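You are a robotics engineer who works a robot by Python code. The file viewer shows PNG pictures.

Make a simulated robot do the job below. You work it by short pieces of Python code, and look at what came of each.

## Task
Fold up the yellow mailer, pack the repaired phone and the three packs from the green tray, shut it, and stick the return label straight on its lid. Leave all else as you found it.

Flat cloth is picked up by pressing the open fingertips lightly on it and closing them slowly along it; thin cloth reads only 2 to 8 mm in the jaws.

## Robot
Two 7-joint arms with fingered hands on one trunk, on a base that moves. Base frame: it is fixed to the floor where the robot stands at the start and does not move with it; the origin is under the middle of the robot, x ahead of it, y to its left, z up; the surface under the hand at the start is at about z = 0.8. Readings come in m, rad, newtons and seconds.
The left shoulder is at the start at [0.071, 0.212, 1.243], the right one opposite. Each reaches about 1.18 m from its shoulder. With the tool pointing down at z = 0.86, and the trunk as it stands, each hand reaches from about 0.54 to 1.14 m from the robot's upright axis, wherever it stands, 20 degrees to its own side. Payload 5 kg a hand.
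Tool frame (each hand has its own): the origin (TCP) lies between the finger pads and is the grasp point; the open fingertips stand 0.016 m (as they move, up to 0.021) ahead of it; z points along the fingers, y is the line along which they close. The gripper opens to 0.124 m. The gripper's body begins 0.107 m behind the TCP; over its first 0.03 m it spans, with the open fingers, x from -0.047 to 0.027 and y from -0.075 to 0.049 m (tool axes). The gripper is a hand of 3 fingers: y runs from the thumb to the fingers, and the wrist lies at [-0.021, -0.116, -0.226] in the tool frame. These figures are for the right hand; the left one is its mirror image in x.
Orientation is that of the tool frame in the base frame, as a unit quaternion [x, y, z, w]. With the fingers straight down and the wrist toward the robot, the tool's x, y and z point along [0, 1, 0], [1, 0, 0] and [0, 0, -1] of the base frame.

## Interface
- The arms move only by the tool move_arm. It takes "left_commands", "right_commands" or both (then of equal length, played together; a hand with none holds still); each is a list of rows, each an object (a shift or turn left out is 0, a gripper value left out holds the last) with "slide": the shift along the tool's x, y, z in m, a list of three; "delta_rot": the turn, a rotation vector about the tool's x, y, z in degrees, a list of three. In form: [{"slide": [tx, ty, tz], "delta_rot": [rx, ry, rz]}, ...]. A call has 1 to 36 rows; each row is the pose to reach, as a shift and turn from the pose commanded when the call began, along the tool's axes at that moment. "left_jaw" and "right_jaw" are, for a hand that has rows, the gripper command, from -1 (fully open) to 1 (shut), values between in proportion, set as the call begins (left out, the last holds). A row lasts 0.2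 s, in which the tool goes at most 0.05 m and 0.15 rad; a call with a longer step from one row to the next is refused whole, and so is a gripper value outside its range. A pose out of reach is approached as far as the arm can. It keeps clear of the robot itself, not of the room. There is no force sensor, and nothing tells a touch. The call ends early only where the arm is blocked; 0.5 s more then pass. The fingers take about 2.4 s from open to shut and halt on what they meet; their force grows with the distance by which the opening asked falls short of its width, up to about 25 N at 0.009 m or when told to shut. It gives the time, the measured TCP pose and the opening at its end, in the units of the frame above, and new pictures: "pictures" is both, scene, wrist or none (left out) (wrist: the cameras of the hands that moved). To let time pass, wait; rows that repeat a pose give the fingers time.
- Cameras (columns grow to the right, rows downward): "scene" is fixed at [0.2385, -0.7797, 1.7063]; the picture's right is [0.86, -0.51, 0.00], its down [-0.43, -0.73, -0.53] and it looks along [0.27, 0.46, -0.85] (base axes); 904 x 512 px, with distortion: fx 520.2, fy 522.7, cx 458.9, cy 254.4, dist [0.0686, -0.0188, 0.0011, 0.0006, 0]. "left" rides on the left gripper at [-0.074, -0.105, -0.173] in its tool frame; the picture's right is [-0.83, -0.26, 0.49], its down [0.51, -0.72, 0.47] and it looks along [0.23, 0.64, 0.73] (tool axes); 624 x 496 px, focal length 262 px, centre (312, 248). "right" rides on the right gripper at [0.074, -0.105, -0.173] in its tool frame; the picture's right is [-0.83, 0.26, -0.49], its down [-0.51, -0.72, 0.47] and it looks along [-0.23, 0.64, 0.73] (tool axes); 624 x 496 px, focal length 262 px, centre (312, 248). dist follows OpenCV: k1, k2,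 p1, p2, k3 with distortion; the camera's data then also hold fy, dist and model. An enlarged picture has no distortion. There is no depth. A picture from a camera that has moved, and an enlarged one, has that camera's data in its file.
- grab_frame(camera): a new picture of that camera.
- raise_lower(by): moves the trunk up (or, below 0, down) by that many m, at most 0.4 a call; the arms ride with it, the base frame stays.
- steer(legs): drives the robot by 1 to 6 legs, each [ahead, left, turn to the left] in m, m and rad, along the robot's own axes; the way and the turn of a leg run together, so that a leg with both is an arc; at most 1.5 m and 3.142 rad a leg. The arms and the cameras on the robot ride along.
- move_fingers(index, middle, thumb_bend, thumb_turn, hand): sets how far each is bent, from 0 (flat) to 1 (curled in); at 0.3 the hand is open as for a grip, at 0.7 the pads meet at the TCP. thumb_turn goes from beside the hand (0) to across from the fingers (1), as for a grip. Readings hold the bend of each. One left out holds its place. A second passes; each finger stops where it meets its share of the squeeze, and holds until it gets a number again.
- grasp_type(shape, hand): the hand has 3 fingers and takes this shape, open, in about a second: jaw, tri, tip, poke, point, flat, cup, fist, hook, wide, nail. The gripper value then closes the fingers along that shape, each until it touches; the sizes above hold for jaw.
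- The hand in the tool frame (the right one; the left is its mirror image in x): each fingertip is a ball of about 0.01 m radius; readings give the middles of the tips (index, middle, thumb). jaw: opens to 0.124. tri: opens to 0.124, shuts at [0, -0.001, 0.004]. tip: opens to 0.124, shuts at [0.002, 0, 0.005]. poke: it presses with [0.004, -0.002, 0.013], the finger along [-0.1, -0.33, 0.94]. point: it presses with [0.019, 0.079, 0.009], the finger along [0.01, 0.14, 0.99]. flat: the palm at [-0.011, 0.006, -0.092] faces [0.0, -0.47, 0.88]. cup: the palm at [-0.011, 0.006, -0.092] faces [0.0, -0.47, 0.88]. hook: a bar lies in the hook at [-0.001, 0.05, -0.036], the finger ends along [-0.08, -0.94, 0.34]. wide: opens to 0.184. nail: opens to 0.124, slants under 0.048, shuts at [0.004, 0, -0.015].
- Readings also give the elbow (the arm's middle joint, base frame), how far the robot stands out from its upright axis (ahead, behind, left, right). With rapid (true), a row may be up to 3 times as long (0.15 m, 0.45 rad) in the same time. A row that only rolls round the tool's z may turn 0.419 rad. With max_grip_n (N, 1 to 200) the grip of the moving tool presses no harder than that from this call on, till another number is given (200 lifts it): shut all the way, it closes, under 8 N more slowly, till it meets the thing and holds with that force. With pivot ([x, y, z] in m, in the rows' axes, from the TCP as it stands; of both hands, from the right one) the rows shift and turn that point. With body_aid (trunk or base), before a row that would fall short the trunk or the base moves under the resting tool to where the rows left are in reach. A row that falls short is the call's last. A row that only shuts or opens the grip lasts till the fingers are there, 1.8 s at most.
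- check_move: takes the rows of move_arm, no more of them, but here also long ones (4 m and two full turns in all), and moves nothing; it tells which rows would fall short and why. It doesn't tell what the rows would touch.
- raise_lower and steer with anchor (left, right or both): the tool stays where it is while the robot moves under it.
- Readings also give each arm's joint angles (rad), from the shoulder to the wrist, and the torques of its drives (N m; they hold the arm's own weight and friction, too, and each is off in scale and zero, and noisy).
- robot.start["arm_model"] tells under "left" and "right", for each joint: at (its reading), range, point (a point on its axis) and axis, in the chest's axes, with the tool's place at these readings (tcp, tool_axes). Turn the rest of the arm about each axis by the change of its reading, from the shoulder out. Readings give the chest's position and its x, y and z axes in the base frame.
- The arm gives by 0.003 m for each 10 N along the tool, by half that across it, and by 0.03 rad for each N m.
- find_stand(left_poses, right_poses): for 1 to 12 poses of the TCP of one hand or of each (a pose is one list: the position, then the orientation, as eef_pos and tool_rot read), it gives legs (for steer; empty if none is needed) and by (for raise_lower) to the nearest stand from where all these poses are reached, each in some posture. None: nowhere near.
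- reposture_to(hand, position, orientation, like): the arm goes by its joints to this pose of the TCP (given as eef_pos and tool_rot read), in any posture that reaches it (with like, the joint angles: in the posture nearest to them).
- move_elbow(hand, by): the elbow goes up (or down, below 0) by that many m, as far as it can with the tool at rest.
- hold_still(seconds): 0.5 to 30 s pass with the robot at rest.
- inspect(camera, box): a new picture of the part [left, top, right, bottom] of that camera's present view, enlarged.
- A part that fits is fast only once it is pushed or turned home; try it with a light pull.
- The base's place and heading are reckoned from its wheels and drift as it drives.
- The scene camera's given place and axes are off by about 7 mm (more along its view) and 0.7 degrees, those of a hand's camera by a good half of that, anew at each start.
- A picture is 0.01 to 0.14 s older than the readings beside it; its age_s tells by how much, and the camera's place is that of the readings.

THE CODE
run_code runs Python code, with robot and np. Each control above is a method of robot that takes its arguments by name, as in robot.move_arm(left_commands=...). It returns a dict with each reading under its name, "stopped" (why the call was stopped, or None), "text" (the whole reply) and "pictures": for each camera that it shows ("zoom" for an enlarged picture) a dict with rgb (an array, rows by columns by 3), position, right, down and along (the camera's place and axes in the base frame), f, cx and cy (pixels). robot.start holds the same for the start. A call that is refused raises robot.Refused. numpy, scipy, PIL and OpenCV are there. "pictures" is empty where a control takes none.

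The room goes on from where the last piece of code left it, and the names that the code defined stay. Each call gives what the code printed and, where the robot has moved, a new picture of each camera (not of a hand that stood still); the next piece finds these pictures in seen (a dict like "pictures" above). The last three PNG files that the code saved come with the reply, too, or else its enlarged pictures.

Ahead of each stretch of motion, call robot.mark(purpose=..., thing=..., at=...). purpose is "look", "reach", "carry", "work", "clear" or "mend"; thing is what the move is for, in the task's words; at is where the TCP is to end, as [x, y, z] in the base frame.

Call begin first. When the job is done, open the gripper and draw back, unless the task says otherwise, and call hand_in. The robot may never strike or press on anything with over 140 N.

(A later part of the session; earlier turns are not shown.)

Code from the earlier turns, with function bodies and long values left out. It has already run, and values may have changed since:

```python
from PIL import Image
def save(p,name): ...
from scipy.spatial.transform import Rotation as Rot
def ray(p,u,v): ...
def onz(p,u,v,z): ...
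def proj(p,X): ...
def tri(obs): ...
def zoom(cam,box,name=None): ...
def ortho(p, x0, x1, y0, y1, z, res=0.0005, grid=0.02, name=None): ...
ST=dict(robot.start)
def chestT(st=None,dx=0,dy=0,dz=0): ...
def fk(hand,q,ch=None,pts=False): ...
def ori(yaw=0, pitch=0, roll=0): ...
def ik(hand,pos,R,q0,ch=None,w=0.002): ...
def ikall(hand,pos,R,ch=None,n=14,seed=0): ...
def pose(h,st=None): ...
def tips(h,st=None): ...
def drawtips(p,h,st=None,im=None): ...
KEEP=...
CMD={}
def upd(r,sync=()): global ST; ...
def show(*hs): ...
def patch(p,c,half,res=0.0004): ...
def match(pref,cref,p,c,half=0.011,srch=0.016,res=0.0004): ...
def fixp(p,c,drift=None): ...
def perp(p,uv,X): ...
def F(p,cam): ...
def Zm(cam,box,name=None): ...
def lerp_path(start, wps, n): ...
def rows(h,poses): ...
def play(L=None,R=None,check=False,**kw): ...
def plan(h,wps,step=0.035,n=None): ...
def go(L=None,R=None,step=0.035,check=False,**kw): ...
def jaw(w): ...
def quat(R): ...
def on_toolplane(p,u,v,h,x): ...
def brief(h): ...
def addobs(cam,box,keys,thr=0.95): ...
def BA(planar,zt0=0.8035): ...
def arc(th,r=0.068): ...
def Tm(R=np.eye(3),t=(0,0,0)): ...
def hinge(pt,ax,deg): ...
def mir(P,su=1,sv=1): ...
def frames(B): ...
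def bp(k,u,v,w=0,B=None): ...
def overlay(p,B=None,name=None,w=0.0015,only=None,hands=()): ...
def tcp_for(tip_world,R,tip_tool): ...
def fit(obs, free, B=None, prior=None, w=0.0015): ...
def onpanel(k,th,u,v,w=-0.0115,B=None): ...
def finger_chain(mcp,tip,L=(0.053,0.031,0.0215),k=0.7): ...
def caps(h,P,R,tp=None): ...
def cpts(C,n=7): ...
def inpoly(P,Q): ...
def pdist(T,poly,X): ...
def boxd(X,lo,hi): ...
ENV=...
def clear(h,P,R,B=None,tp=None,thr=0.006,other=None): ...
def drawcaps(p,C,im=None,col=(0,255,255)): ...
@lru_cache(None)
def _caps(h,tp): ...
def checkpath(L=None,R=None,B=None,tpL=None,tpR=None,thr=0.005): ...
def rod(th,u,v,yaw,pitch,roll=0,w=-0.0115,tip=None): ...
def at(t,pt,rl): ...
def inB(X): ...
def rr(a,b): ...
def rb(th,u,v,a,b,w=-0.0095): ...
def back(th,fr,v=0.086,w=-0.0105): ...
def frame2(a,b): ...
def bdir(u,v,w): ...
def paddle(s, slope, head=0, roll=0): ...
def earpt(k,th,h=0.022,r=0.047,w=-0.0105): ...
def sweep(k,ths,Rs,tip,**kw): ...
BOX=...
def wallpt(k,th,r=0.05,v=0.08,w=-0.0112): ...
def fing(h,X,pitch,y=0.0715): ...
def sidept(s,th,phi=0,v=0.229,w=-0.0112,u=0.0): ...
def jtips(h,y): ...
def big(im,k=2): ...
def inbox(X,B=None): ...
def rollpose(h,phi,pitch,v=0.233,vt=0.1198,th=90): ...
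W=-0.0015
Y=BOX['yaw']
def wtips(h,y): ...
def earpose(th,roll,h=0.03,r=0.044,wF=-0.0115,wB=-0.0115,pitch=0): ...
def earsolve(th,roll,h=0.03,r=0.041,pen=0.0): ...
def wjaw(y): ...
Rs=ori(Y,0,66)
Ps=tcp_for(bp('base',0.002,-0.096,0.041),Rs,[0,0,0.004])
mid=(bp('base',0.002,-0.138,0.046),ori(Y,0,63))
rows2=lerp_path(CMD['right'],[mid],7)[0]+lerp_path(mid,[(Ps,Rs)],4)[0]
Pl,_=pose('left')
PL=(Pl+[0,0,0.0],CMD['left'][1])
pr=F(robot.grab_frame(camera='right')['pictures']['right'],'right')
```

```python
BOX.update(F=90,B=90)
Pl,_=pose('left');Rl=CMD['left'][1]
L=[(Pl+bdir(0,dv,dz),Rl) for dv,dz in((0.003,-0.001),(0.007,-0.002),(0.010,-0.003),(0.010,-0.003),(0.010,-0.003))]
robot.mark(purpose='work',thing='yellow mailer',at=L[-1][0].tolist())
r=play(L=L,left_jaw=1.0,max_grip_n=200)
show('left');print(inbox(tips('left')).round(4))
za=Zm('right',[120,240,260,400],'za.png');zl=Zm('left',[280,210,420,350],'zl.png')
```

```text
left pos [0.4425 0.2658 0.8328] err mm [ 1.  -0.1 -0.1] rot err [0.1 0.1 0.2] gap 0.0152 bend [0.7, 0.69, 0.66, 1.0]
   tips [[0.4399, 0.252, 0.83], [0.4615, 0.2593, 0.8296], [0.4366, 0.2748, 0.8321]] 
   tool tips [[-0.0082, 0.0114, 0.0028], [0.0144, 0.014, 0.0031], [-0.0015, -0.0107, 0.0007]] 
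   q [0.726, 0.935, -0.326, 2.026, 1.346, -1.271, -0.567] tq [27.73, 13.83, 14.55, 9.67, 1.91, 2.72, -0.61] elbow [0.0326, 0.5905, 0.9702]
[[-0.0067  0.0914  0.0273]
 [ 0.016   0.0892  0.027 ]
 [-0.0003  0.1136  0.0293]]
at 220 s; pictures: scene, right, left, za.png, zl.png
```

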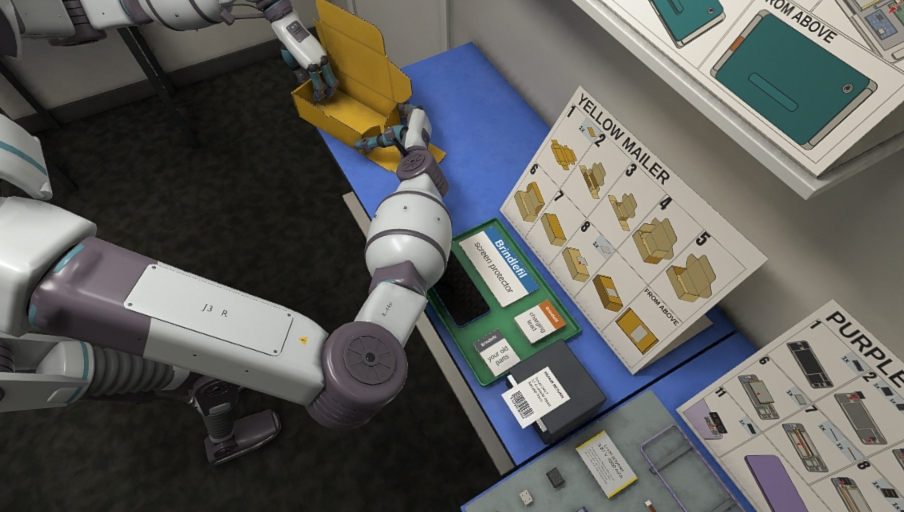

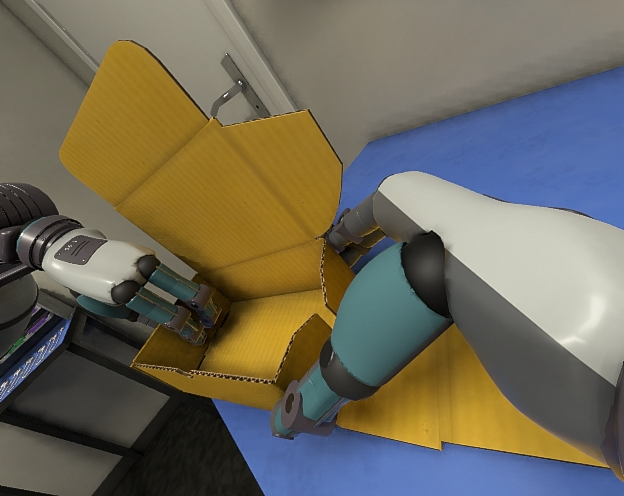

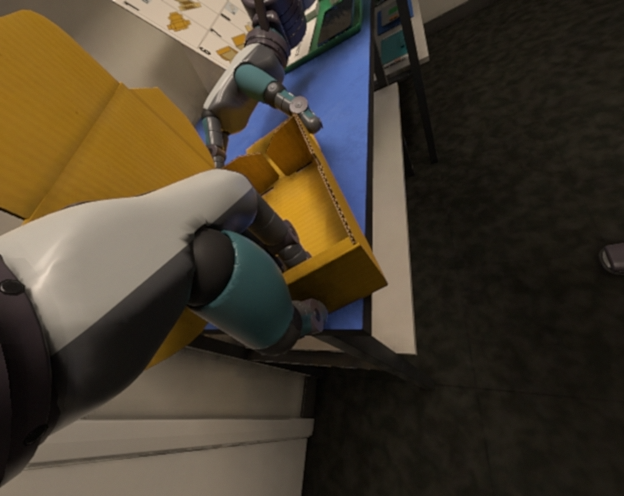

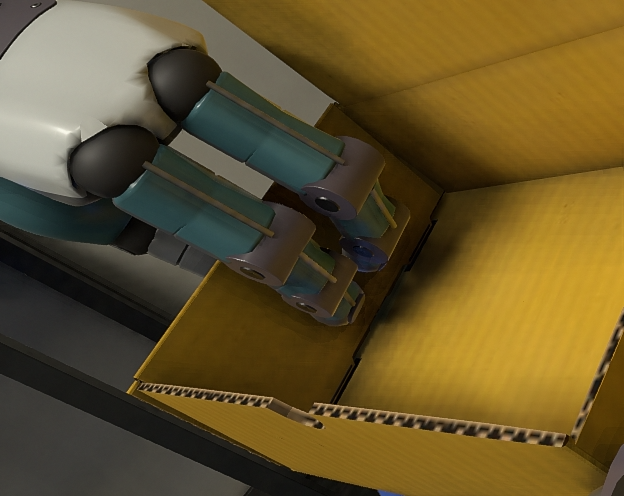

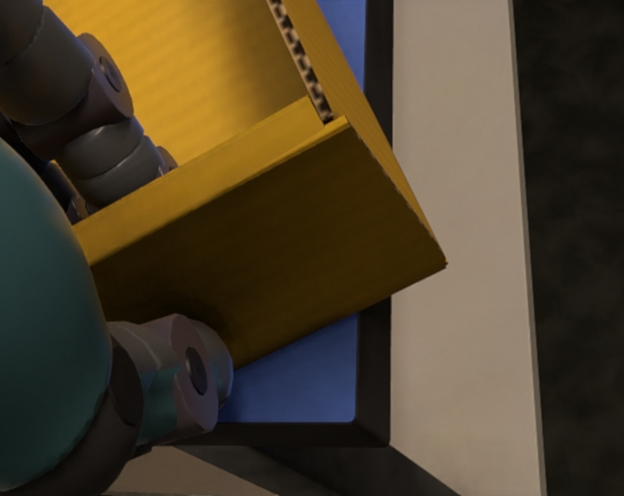

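```python
upd(robot.hold_still(seconds=0.5));show('left');show('right')
za=Zm('right',[180,275,245,340],'za.png');zs=Zm('scene',[295,70,355,130],'zs.png');zb=Zm('right',[170,310,235,375],'zb.png')
```

```text
left pos [0.4425 0.266  0.833 ] err mm [1.  0.1 0.1] rot err [0.1 0.2 0. ] gap 0.0144 bend [0.7, 0.69, 0.67, 1.0]
   tips [[0.4399, 0.2522, 0.8302], [0.4615, 0.2594, 0.8298], [0.4366, 0.2751, 0.8323]] 
   tool tips [[-0.0082, 0.0114, 0.0028], [0.0144, 0.014, 0.0031], [-0.0015, -0.0107, 0.0007]] 
   q [0.726, 0.935, -0.326, 2.025, 1.347, -1.271, -0.569] tq [27.49, 14.49, 15.07, 9.43, 1.62, 2.54, -0.32] elbow [0.0326, 0.5905, 0.9702]
right pos [0.5289 0.0779 0.8444] err mm [ 2.3 -3.5  0.5] rot err [ 0.1 -0.3 -0.4] gap 0.126 bend [0.31, 0.34, 0.38, 0.97]
   tips [[0.5888, 0.1133, 0.8506], [0.5887, 0.103, 0.8294], [0.4586, 0.0461, 0.8436]] 
   tool tips [[0.0086, 0.0691, 0.005], [-0.0146, 0.0647, 0.0051], [-0.0005, -0.0772, -0.0004]] 
   q [1.391, 0.709, -1.375, 1.665, 2.197, -0.36, 0.082] tq [35.14, 1.67, 16.22, 11.62, 0.4, -0.5, -0.04] elbow [0.2336, -0.4968, 1.0147]
at 221 s; pictures: scene, za.png, zs.png, zb.png
```

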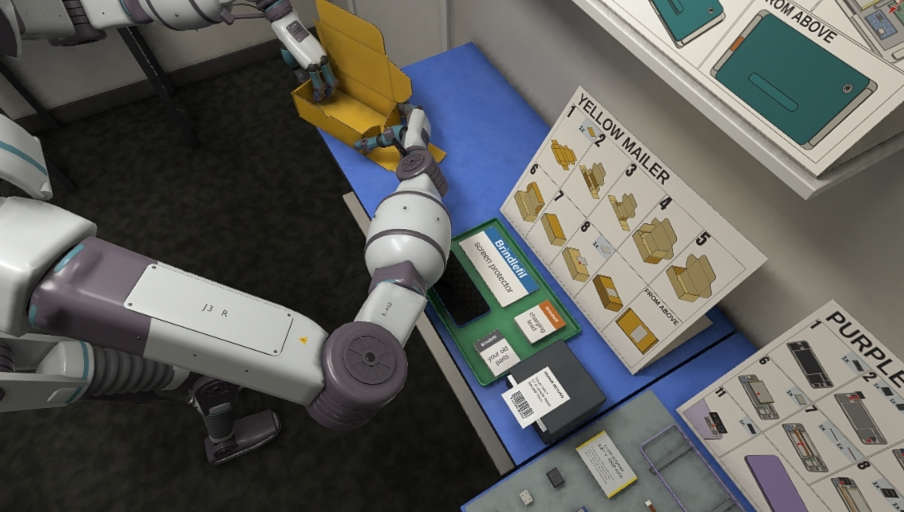

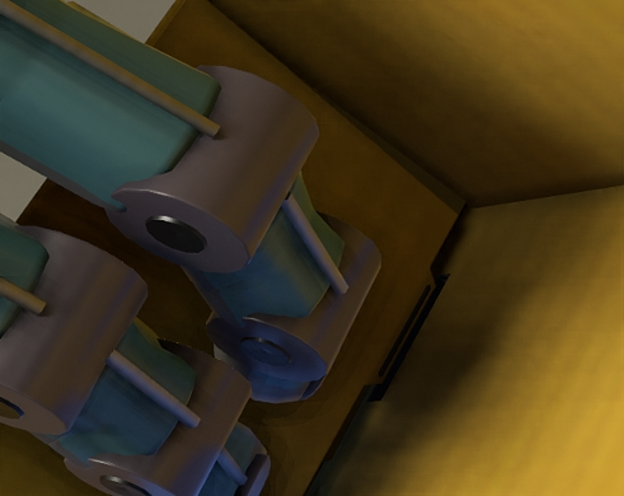

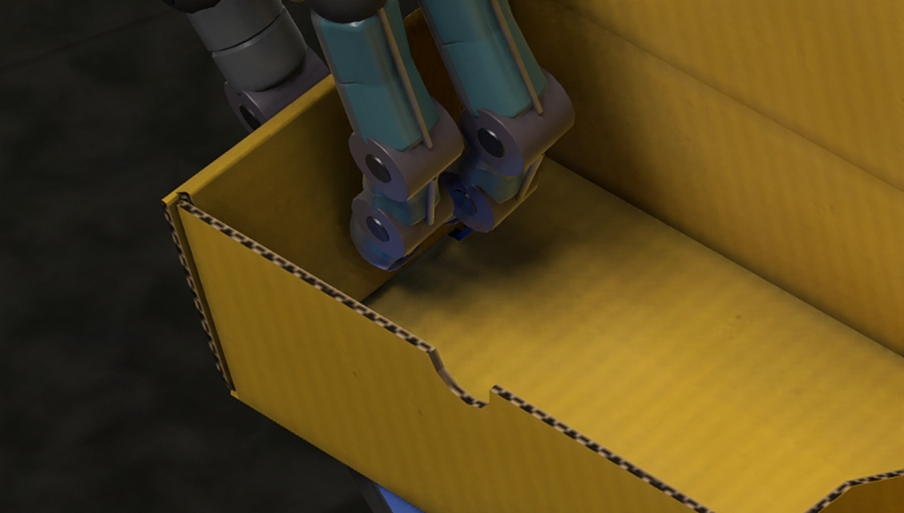

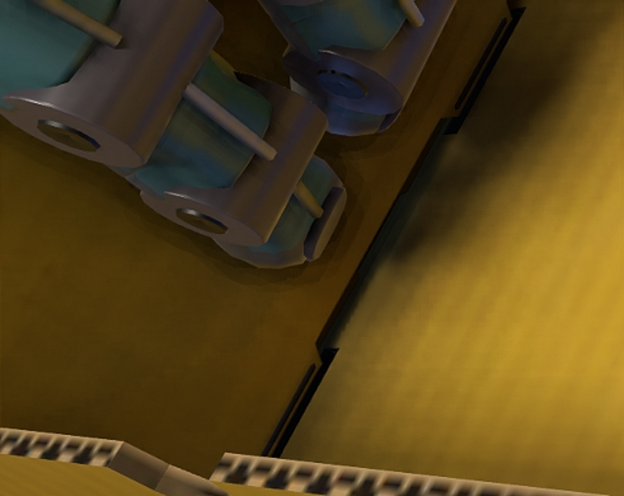

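```python
Pl,Rl=CMD['left']
r=play(L=[(Pl+bdir(0,0.003,0),Rl),(Pl+bdir(0,0.0055,0),Rl)])
show('left');show('right')
za=Zm('right',[180,275,245,340],'za.png')
robot.mark(purpose='clear',thing='yellow mailer',at=(Ps+bdir(0,-0.05,0.025)).tolist())
r=play(R=[(Ps,Rs),(Ps,Rs),(Ps+bdir(0,-0.01,0.004),Rs),(Ps+bdir(0,-0.03,0.013),Rs),(Ps+bdir(0,-0.05,0.025),Rs)],right_jaw=wjaw(0.092))
show('left');show('right')
pr=F(robot.grab_frame(camera='right')['pictures']['right'],'right');Image.fromarray(big(overlay(pr))).save('r.png')
zs=Zm('scene',[280,40,460,200],'zs.png')
```

```text
left pos [0.4389 0.2693 0.8333] err mm [-0.3 -1.6  0.4] rot err [-0.   0.2  0.2] gap 0.0133 bend [0.7, 0.69, 0.67, 1.0]
   tips [[0.4372, 0.2543, 0.83], [0.4579, 0.2628, 0.8301], [0.4331, 0.2792, 0.8311]] 
   tool tips [[-0.0079, 0.0129, 0.0033], [0.0144, 0.014, 0.0031], [-0.001, -0.0114, 0.0022]] 
   q [0.716, 0.946, -0.318, 2.032, 1.356, -1.265, -0.571] tq [27.08, 15.48, 14.71, 9.64, 1.47, 1.48, -0.45] elbow [0.0299, 0.5936, 0.9726]
right pos [0.5261 0.0811 0.8438] err mm [-0.5 -0.3 -0.1] rot err [ 0.1 -0.2 -0. ] gap 0.1241 bend [0.32, 0.33, 0.38, 0.97]
   tips [[0.5846, 0.117, 0.8497], [0.5865, 0.1062, 0.8274], [0.4563, 0.0498, 0.8446]] 
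   tool tips [[0.0087, 0.0681, 0.0056], [-0.016, 0.0653, 0.0049], [0.0011, -0.0765, -0.0003]] 
   q [1.393, 0.707, -1.379, 1.665, 2.196, -0.361, 0.084] tq [36.35, 5.09, 17.83, 8.39, 0.36, 0.47, -0.16] elbow [0.2379, -0.4953, 1.0154]
left pos [0.4387 0.27   0.8314] err mm [-0.5 -0.9 -1.5] rot err [0.  0.4 0.2] gap 0.0131 bend [0.7, 0.7, 0.67, 1.0]
   tips [[0.437, 0.255, 0.8281], [0.4582, 0.2642, 0.8292], [0.4337, 0.28, 0.8297]] 
   tool tips [[-0.0079, 0.0129, 0.0033], [0.0152, 0.0136, 0.0021], [-0.0003, -0.0112, 0.0017]] 
   q [0.716, 0.944, -0.319, 2.03, 1.354, -1.265, -0.571] tq [27.16, 15.86, 14.38, 9.18, 1.23, 1.25, -0.03] elbow [0.0319, 0.5929, 0.971]
right pos [0.5478 0.0347 0.8668] err mm [ 0.6 -0.9 -1.8] rot err [ 0.  -0.3 -0. ] gap 0.1648 bend [0.21, 0.21, 0.0, 1.0]
   tips [[0.6323, 0.0674, 0.8795], [0.6378, 0.0586, 0.8565], [0.4665, -0.0119, 0.8709]] 
   tool tips [[0.0091, 0.0905, -0.0095], [-0.0161, 0.0918, -0.0095], [0.0005, -0.0933, -0.0101]] 
   q [1.391, 0.759, -1.312, 1.646, 2.253, -0.459, 0.038] tq [38.32, 6.7, 18.03, 8.85, 0.72, 0.47, 0.07] elbow [0.224, -0.5146, 1.0288]
at 225 s; pictures: scene, right, left, za.png, r.png, zs.png
```

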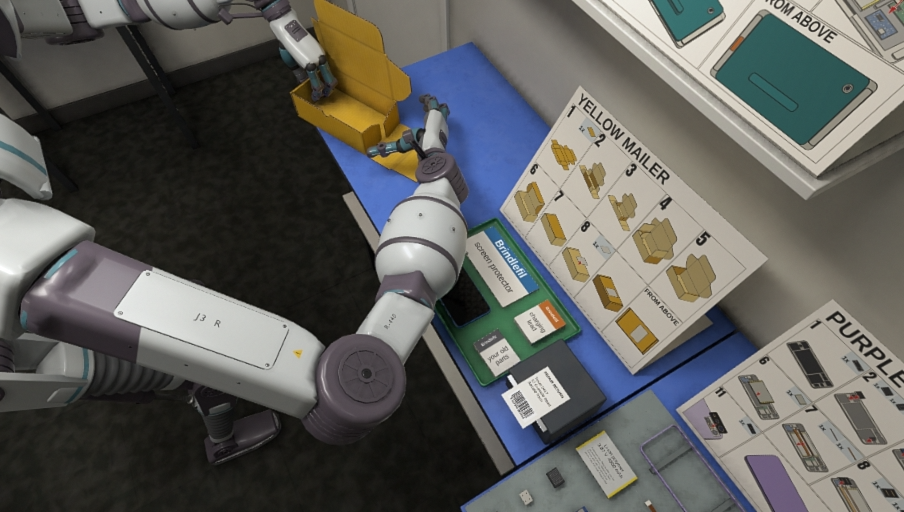

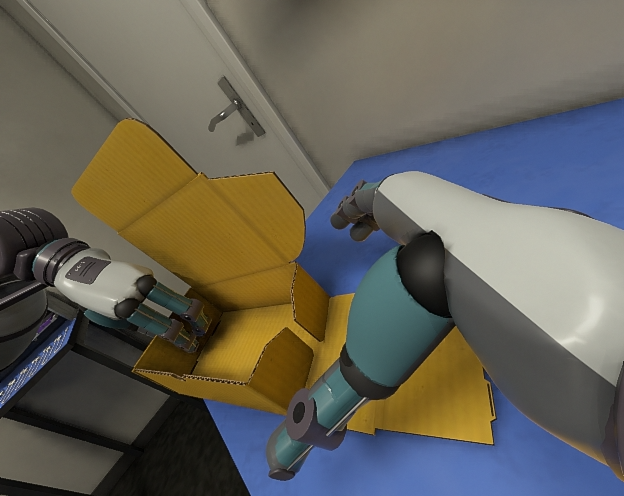

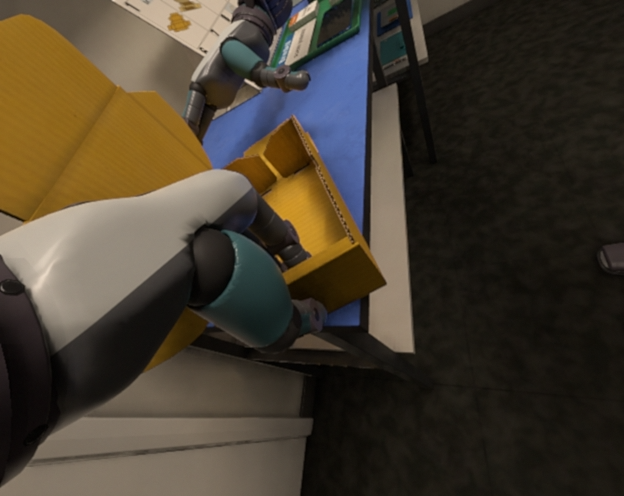

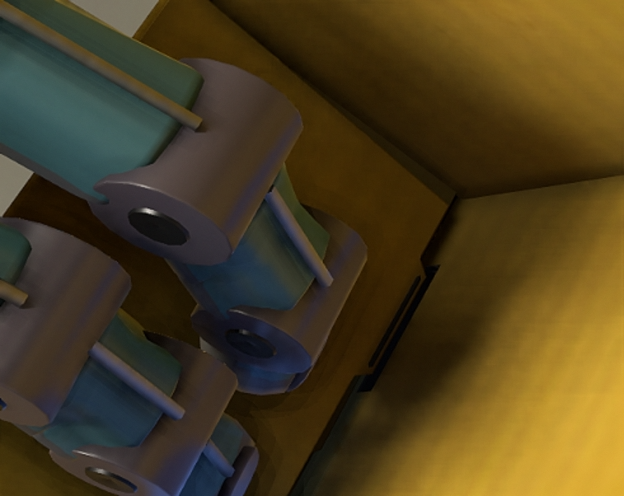

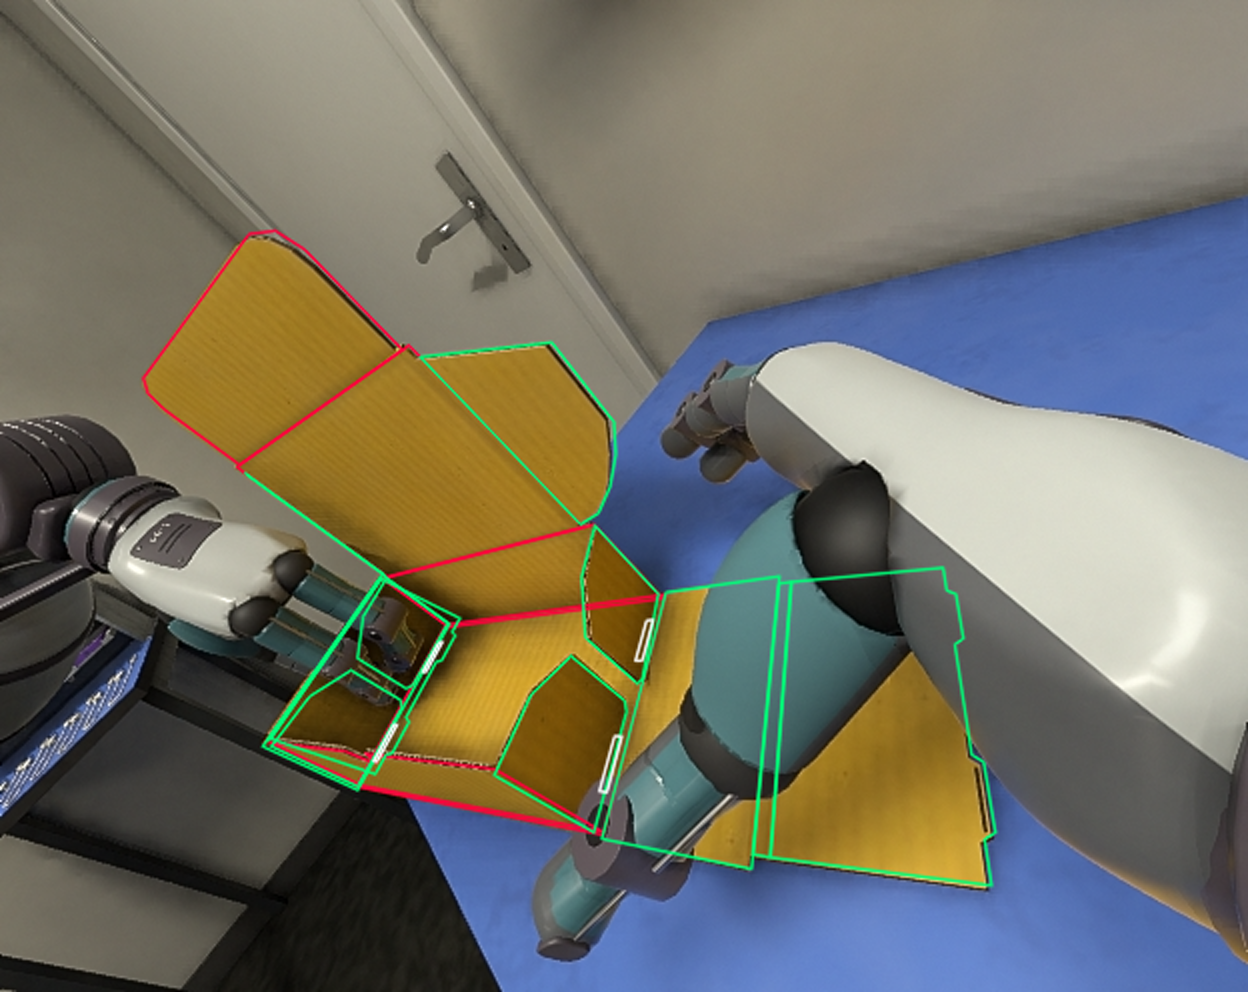

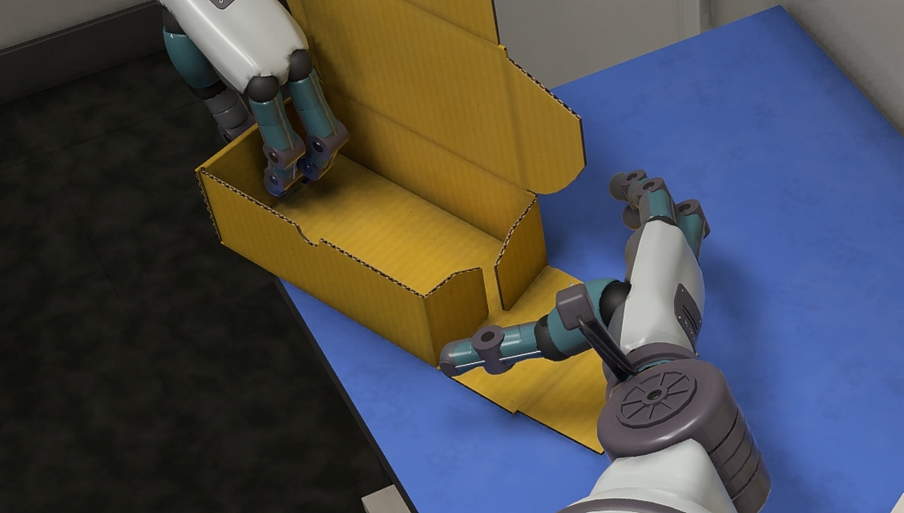

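```python
BOX.update(oL=90,rL=90,iL=90,eFL=90,eBL=90,lid=0)
pb={**pr}
obs=[(zs,'F',-0.1295,0.105,200,171,W),(zs,'F',-0.0615,0.105,222,243,W),(zs,'F',-0.1295,-0.105,425,297,W),(zs,'F',-0.0615,-0.105,437,365,W),(zs,'B',0.0615,-0.105,548,265,W),(zs,'B',0.1295,-0.105,539,196,W),(zs,'oR',-0.063,-0.1765,513,412,0.0015),(zs,'lid',0.2485,-0.0975,504,46,0.0015),
(pr,'iR',-0.0555,-0.2485,493,443,0.0015),(pr,'oR',-0.063,-0.1765,374,433,0.0015),(pr,'F',-0.1295,-0.105,248,383,W),(pr,'F',-0.1295,0.105,135,372,W),(pr,'dR',0.2215,-0.156,274,172,0.0015),(pr,'lid',0.2485,-0.0975,201,173,0.0015)]
BOX=fit(obs,['x','y','yaw','F','B','lid','dR'],BOX)
Tb=frames(BOX)['base'];Pl,Rl=CMD['left'];GL=np.linalg.inv(Tb)@Tm(Rl,Pl);print(GL.round(3))
def Lfor(B,dz=0):
    T=frames(B)['base']@GL;return (T[:3,3]+[0,0,dz],T[:3,:3])
for yaw in (-12,-16,-20):
  for cx,cy in ((0.455,0.12),(0.46,0.06)):
    B={**BOX,'x':cx,'y':cy,'yaw':yaw,'rx':0}
    P,R=Lfor(B);q,e=ik('left',P,R,ST['left_joint angles']);print(yaw,cx,cy,P.round(3),q.round(2),round(e,4),'flap pt',bp('iR',-0.028,-0.229,0,B).round(3))
```

```text
{'x': 0.4833, 'y': 0.1723, 'yaw': 24.3245, 'F': 92.5558, 'B': 91.8072, 'lid': -1.3959, 'dR': -0.8731} res mm [0.7 0.8 0.9 1.9 1.2 1.8 1.2 3.3 0.7 0.6 1.4 2.2 0.1 1.3]
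[[ 1.     0.012  0.     0.   ]
 [ 0.012 -1.    -0.007  0.108]
 [-0.     0.007 -1.     0.03 ]
 [ 0.     0.     0.     1.   ]]
-12 0.455 0.12 [0.478 0.226 0.832] [ 1.    0.76 -0.49  1.77  1.53 -1.61 -1.14] 0.0 flap pt [ 0.38  -0.098  0.802]
-12 0.46 0.06 [0.483 0.166 0.832] [ 1.04  0.68 -0.56  1.79  1.48 -1.6  -1.06] 0.0 flap pt [ 0.385 -0.158  0.802]
-16 0.455 0.12 [0.485 0.224 0.832] [ 1.03  0.73 -0.51  1.73  1.54 -1.66 -1.2 ] 0.0 flap pt [ 0.365 -0.092  0.802]
-16 0.46 0.06 [0.49  0.164 0.832] [ 1.07  0.66 -0.57  1.74  1.49 -1.64 -1.12] 0.0 flap pt [ 0.37  -0.152  0.802]
-20 0.455 0.12 [0.492 0.222 0.832] [ 1.06  0.71 -0.53  1.69  1.55 -1.7  -1.26] 0.0 flap pt [ 0.35  -0.086  0.802]
-20 0.46 0.06 [0.497 0.162 0.832] [ 1.1   0.63 -0.59  1.7   1.5  -1.68 -1.19] 0.0 flap pt [ 0.355 -0.146  0.802]
at 225 s; pictures: none, as the robot has not moved
```

```python
BOX.update(F=91,B=91,lid=-0.5,dR=-0.8,rx=0)
BOX0=dict(BOX);BT={**BOX,'x':0.452,'y':0.10,'yaw':-13}
def blend(A,B,f): return {k:A[k]+(B[k]-A[k])*f for k in A}
BOX=dict(BT);Y=BOX['yaw']
RJ=wtips('right',0.0715)
PLp=(bp('base',-0.004,0.076,0.0135),ori(Y-90,-1));LT=jtips('left',0.05)
print('press',clear('left',*PLp,BOX,LT,0.01),ik('left',*PLp,ST['left_joint angles'])[0].round(2))
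q=ST['right_joint angles']
S1=[(0,58,-0.028),(15,58,-0.027),(30,56,-0.025),(45,54,-0.022),(60,51,-0.019),(75,48,-0.016),(90,45,-0.014)]
for th,pt,u in S1:
    P,R=fing('right',sidept(-1,th,0,0.229,u=u),pt);q,e=ik('right',P,R,q)
    print(th,P.round(3),clear('right',P,R,{**BOX,'oR':th},RJ,0.008,caps('left',*PLp,LT)),q.round(2),round(e,4))
S2=[(20,40,0.068),(40,33,0.062),(60,25,0.054),(80,16,0.045),(100,8,0.038)]
for phi,pt,y in S2:
    P,R=fing('right',sidept(-1,90,phi,0.233,u=-0.012),pt,y);q,e=ik('right',P,R,q)
    print(phi,P.round(3),clear('right',P,R,{**BOX,'oR':90,'rR':phi/2,'iR':phi/2},wtips('right',y),0.012,caps('left',*PLp,LT)),q.round(2),round(e,4),'thumb',inbox(P+R@[0,-y,0.004]).round(3))
BOX=dict(BOX0)
```

```text
press {'idx3~base': -4.2, 'mid3~base': -4.2, 'th3~base': 9.9, 'th3~eFL': 9.8, 'th1~oL': 9.4, 'th1b~oL': 4.7, 'th2~oL': 6.9, 'th3~oL': 7.3, 'th1~rL': 9.4, 'th1b~rL': 4.7, 'th2~rL': 6.9, 'idx3~table': -1.2, 'mid3~table': -1.2, 'th3~table': 1.1} [ 1.01  0.7  -0.56  1.82  1.46 -1.59 -1.09]
0 [ 0.36  -0.157  0.733] {'idx2~iR': -7.1, 'idx3~iR': -5.7, 'mid2~iR': -6.8, 'mid3~iR': -5.6} [ 0.35  0.73 -0.32  1.7   2.46 -1.06 -1.88] 0.0
15 [ 0.362 -0.156  0.764] {'idx2~iR': -1.3, 'idx3~iR': -0.5, 'mid2~iR': -1.1, 'mid3~iR': -0.5} [ 0.35  0.76 -0.3   1.77  2.46 -1.02 -1.83] 0.0
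30 [ 0.365 -0.149  0.796] {'idx2~iR': 3.5, 'idx3~iR': -0.6, 'mid2~iR': 3.6, 'mid3~iR': -0.6} [ 0.36  0.81 -0.31  1.85  2.44 -0.95 -1.76] 0.0
45 [ 0.372 -0.135  0.825] {'idx3~iR': -0.7, 'mid3~iR': -0.7} [ 0.4   0.85 -0.33  1.92  2.4  -0.87 -1.67] 0.0
60 [ 0.379 -0.116  0.849] {'idx3~iR': -0.8, 'mid3~iR': -0.8} [ 0.47  0.89 -0.39  1.99  2.33 -0.78 -1.55] 0.0
75 [ 0.388 -0.091  0.866] {'idx3~iR': -0.9, 'mid3~iR': -0.9} [ 0.56  0.91 -0.47  2.03  2.24 -0.71 -1.42] 0.0
90 [ 0.396 -0.064  0.876] {'idx3~iR': -1.0, 'mid3~iR': -1.0} [ 0.67  0.91 -0.58  2.07  2.11 -0.64 -1.27] 0.0
20 [ 0.402 -0.047  0.888] {'idx3~iR': -1.0, 'mid3~iR': -1.0} [ 0.8   0.93 -0.68  2.1   1.94 -0.61 -1.05] 0.0 thumb [[-0.016 -0.204  0.039]]
40 [ 0.406 -0.029  0.893] {'idx3~iR': -1.1, 'mid3~iR': -1.1} [ 0.92  0.92 -0.77  2.13  1.69 -0.65 -0.76] 0.0 thumb [[-0.015 -0.186  0.053]]
60 [ 0.41  -0.011  0.893] {'idx3~iR': -1.1, 'mid3~iR': -1.1} [ 1.03  0.86 -0.83  2.15  1.46 -0.78 -0.51] 0.0 thumb [[-0.016 -0.165  0.064]]
80 [0.414 0.006 0.888] {'idx3~iR': -1.1, 'mid3~iR': -1.1} [ 1.13  0.79 -0.9   2.14  1.3  -0.94 -0.33] 0.0 thumb [[-0.015 -0.143  0.069]]
100 [0.417 0.016 0.877] {'th3~eFR': 11.7, 'th3~oR': 7.9, 'th3~rR': 8.2, 'idx3~iR': -1.1, 'mid3~iR': -1.1} [ 1.2   0.72 -0.96  2.12  1.21 -1.09 -0.23] 0.0 thumb [[-0.015 -0.127  0.065]]
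at 225 s; pictures: none, as the robot has not moved
```

```python
ENV['tray']=([0.42,-0.545,0.8],[0.635,-0.25,0.82]);ENV['label']=([0.425,-0.64,0.87],[0.53,-0.57,0.88]);ENV['card']=([0.655,-0.66,0.8],[0.845,-0.237,1.07])
BOX=dict(BT);Y=BOX['yaw']
Ppre,Rpre=fing('right',bp('base',-0.03,-0.262,-0.024),68)
BOX=dict(BOX0)
from scipy.spatial.transform import Slerp
sl=Slerp([0,1],Rot.from_matrix([CMD['right'][1],Rpre]))
wR=[(np.array([0.53,-0.09,0.92]),sl(0.3).as_matrix()),(np.array([0.375,-0.215,0.89]),sl(0.85).as_matrix()),(np.array([0.345,-0.205,0.78]),Rpre),(Ppre,Rpre)]
rowsR=plan('right',wR,step=0.04);n=len(rowsR);print(n,Ppre)
def sm(t): t=np.clip(t,0,1);return t*t*(3-2*t)
fs=[sm((i+1-2)/(n-5)) for i in range(n)]
Bs=[blend(BOX0,BT,f) for f in fs]
rowsL=[Lfor(b,0.004*np.sin(np.pi*f)**0.5 if 0<f<1 else 0) for b,f in zip(Bs,fs)]
for i in range(n):
    c=clear('right',*rowsR[i],Bs[i],wtips('right',0.08),0.02,caps('left',*rowsL[i]))
    if c: print(i,c)
play(rowsL,rowsR,check=True)
```

```text
15 [ 0.3535 -0.1779  0.7134]
0 {'idx3~dR': 14.8}
13 {'idx3~iR': 12.2, 'mid3~iR': 12.4}
14 {'idx3~iR': 6.6, 'mid3~iR': 7.1, 'mid3~table': 18.1}
every row is in reach
left fingertips at the last pose, as now bent (base frame): [[0.466, 0.194, 0.83], [0.49, 0.189, 0.83], [0.479, 0.215, 0.83]]
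right fingertips at the last pose, as now bent (base frame): [[0.351, -0.151, 0.8], [0.374, -0.156, 0.801], [0.344, -0.221, 0.63]]
at 225 s; pictures: scene
```

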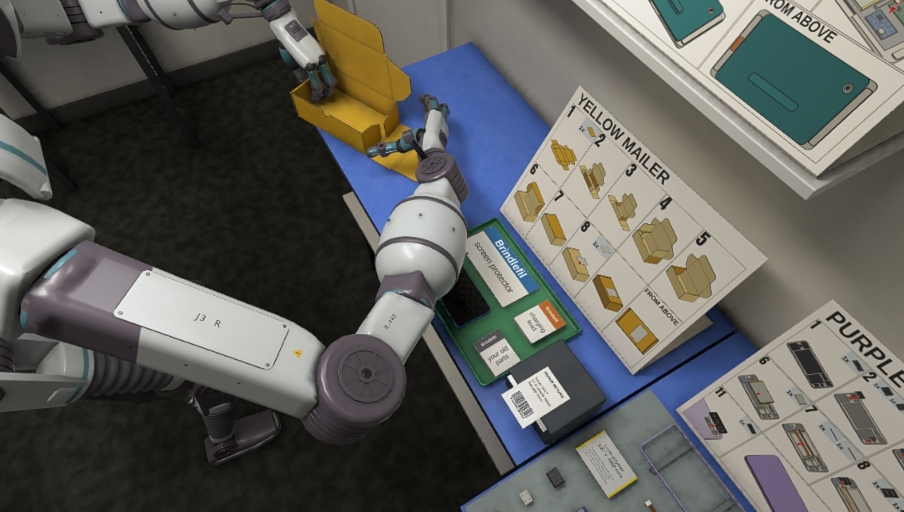

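```python
wR2=wR[:2]+[(np.array([0.345,-0.21,0.78]),Rpre),(np.array([0.346,-0.205,0.735]),Rpre)]
rowsR=plan('right',wR2,n=15)
robot.mark(purpose='carry',thing='yellow mailer',at=rowsL[-1][0].tolist())
r=play(rowsL,rowsR,right_jaw=wjaw(0.0715))
BOX=dict(BT);Y=BOX['yaw']
show('left');show('right')
pr=F(robot.grab_frame(camera='right')['pictures']['right'],'right');Image.fromarray(big(overlay(pr))).save('r.png')
zs=Zm('scene',[270,60,470,260]);overlay(zs,name='zs.png')
pl=F(robot.grab_frame(camera='left')['pictures']['left'],'left');Image.fromarray(big(overlay(pl))).save('l.png')
```

```text
left pos [0.477  0.2039 0.8322] err mm [ 0.2 -1.4  0.1] rot err [-0.   0.1 -0.1] gap 0.0116 bend [0.7, 0.7, 0.68, 1.0]
   tips [[0.4648, 0.1939, 0.8283], [0.4891, 0.1891, 0.8309], [0.4789, 0.2158, 0.8299]] 
   tool tips [[-0.0098, 0.0124, 0.004], [0.015, 0.0118, 0.0014], [-0.0007, -0.012, 0.0022]] 
   q [1.035, 0.745, -0.55, 1.778, 1.538, -1.595, -1.119] tq [32.58, 9.23, 11.17, 9.33, 1.5, 1.1, -0.18] elbow [0.1497, 0.5229, 0.9542]
right pos [ 0.3465 -0.2061  0.7326] err mm [ 0.5 -1.1 -2.4] rot err [ 0.3 -0.   0. ] gap 0.1232 bend [0.31, 0.3, 0.33, 0.97]
   tips [[0.3448, -0.1745, 0.7941], [0.3696, -0.1796, 0.7964], [0.3414, -0.2306, 0.665]] 
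   tool tips [[0.0088, 0.0684, 0.0055], [-0.0165, 0.0708, 0.0053], [-0.0006, -0.0721, 0.0017]] 
   q [0.293, 0.557, -0.075, 1.56, 2.447, -1.367, -1.866] tq [11.54, 19.62, 9.01, 14.21, 1.66, -0.59, 0.38] elbow [-0.1118, -0.4627, 0.8377]
at 229 s; pictures: scene, right, left, r.png, zs.png, l.png
```

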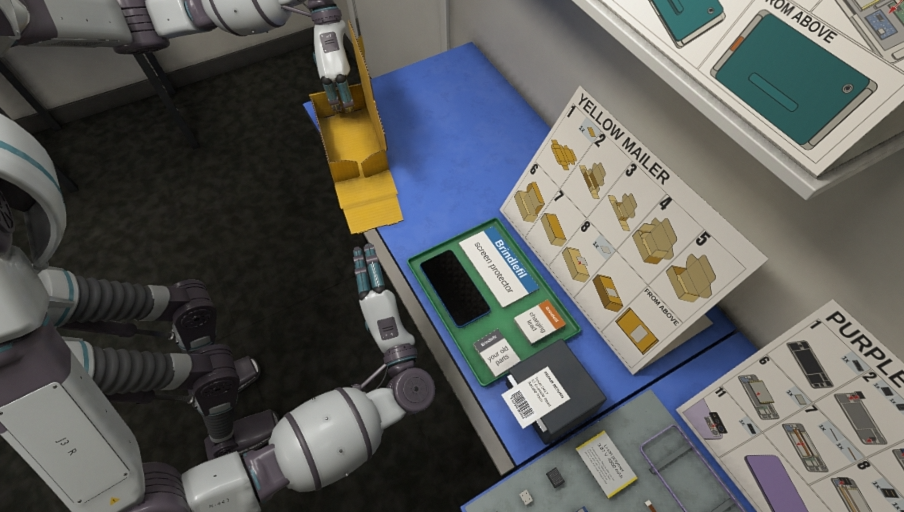

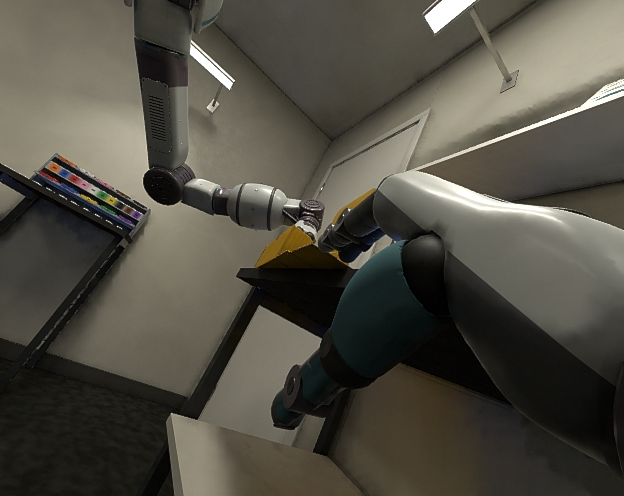

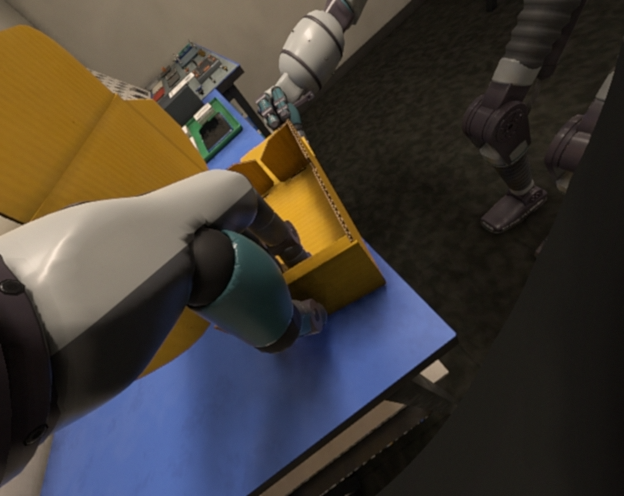

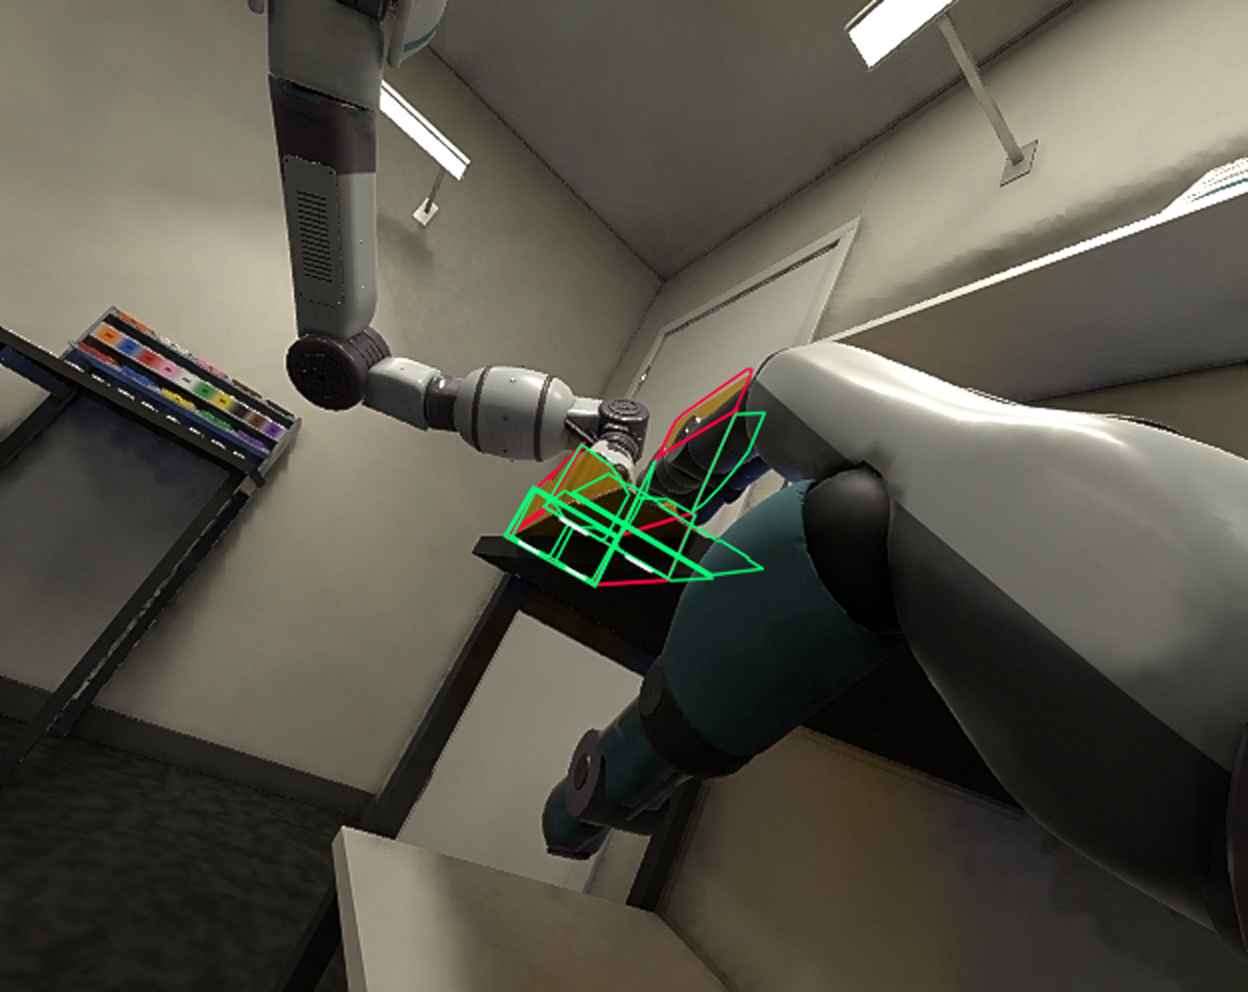

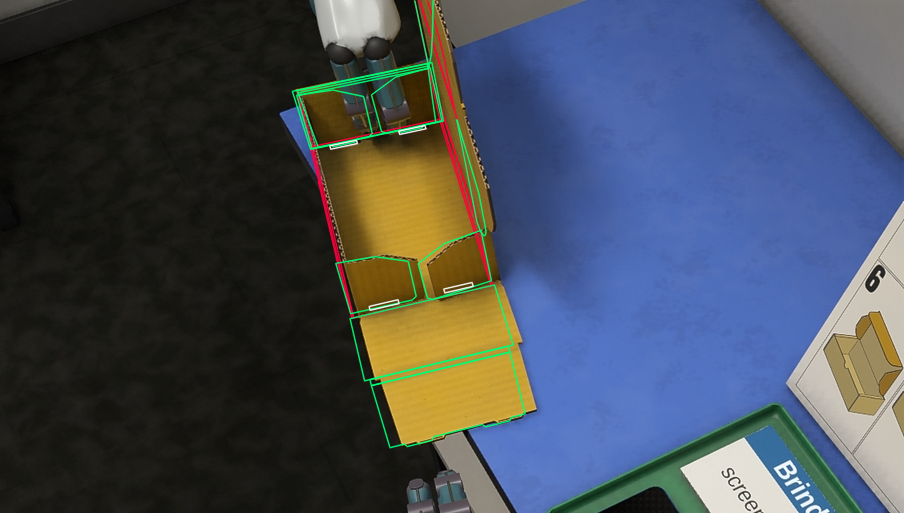

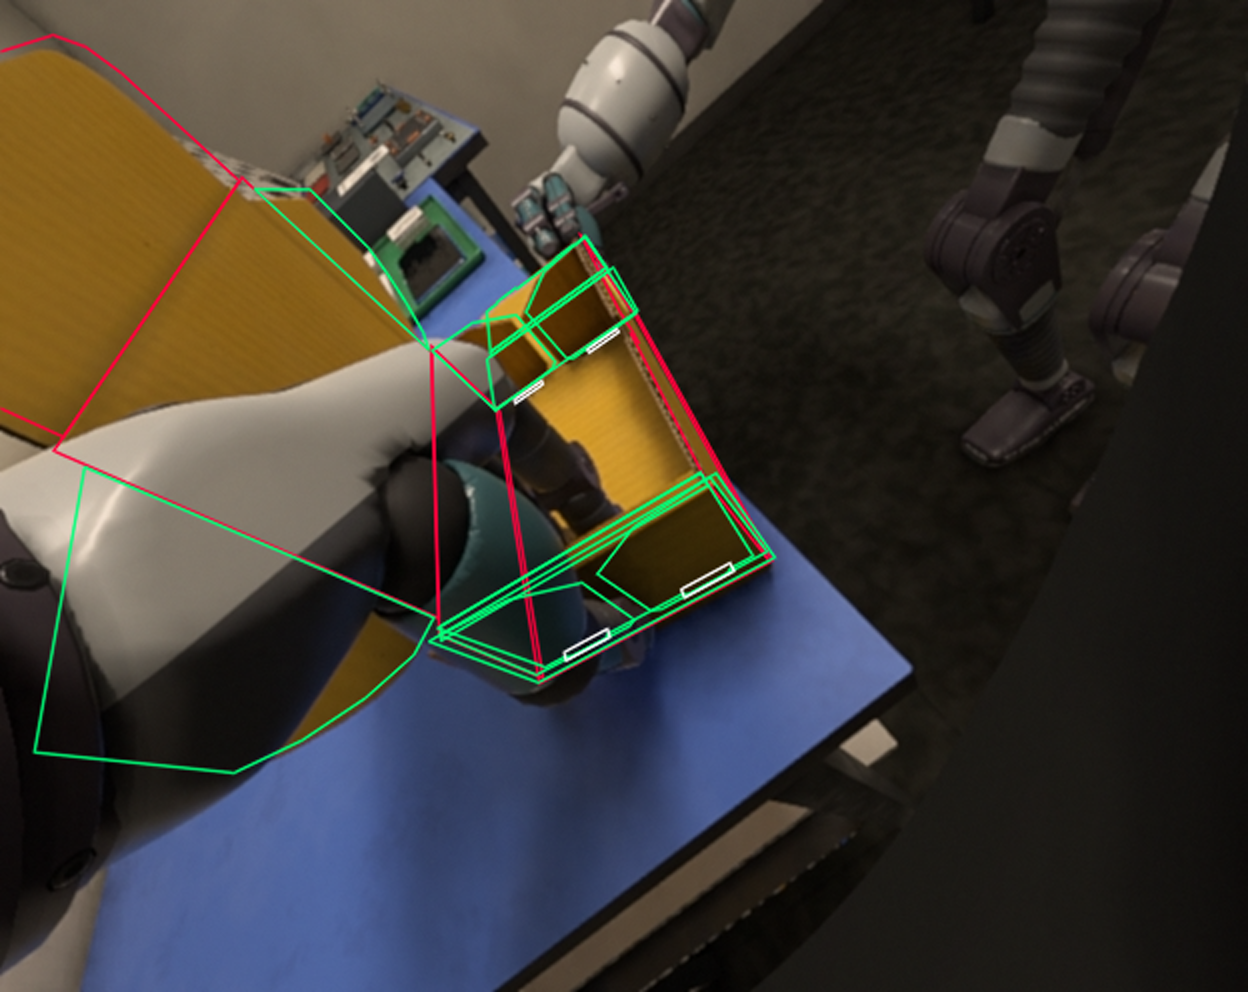

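```python
obs=[(zs,'iR',-0.0555,-0.2485,402,444,0.0015),(zs,'iR',0.0555,-0.2485,537,409,0.0015),(zs,'oR',-0.063,-0.1765,375,378,0.0015),(zs,'oR',0.063,-0.1765,522,342,0.0015),(zs,'oR',0.063,-0.1075,502,281,0.0015),(zs,'oL',-0.063,0.1765,297,90,W),
(pl,'oL',-0.063,0.1075,385,283,W)]
BOX=fit(obs,['x','y','yaw'],BOX);Y=BOX['yaw']
KEEP['s_tray2']=Zm('scene',[400,210,590,400],'t.png');KEEP['s_label2']=Zm('scene',[490,335,610,455],'lab.png');KEEP['s_card2']=Zm('scene',[555,235,675,365],'card.png')
print(bp('iR',-0.028,-0.232),bp('iR',-0.016,-0.232))
```

```text
{'x': 0.4577, 'y': 0.099, 'yaw': -12.0168} res mm [0.5 0.6 0.4 1.2 0.3 1.8 1. ]
[ 0.382  -0.1221  0.802 ] [ 0.3938 -0.1246  0.802 ]
at 229 s; pictures: t.png, lab.png, card.png
```

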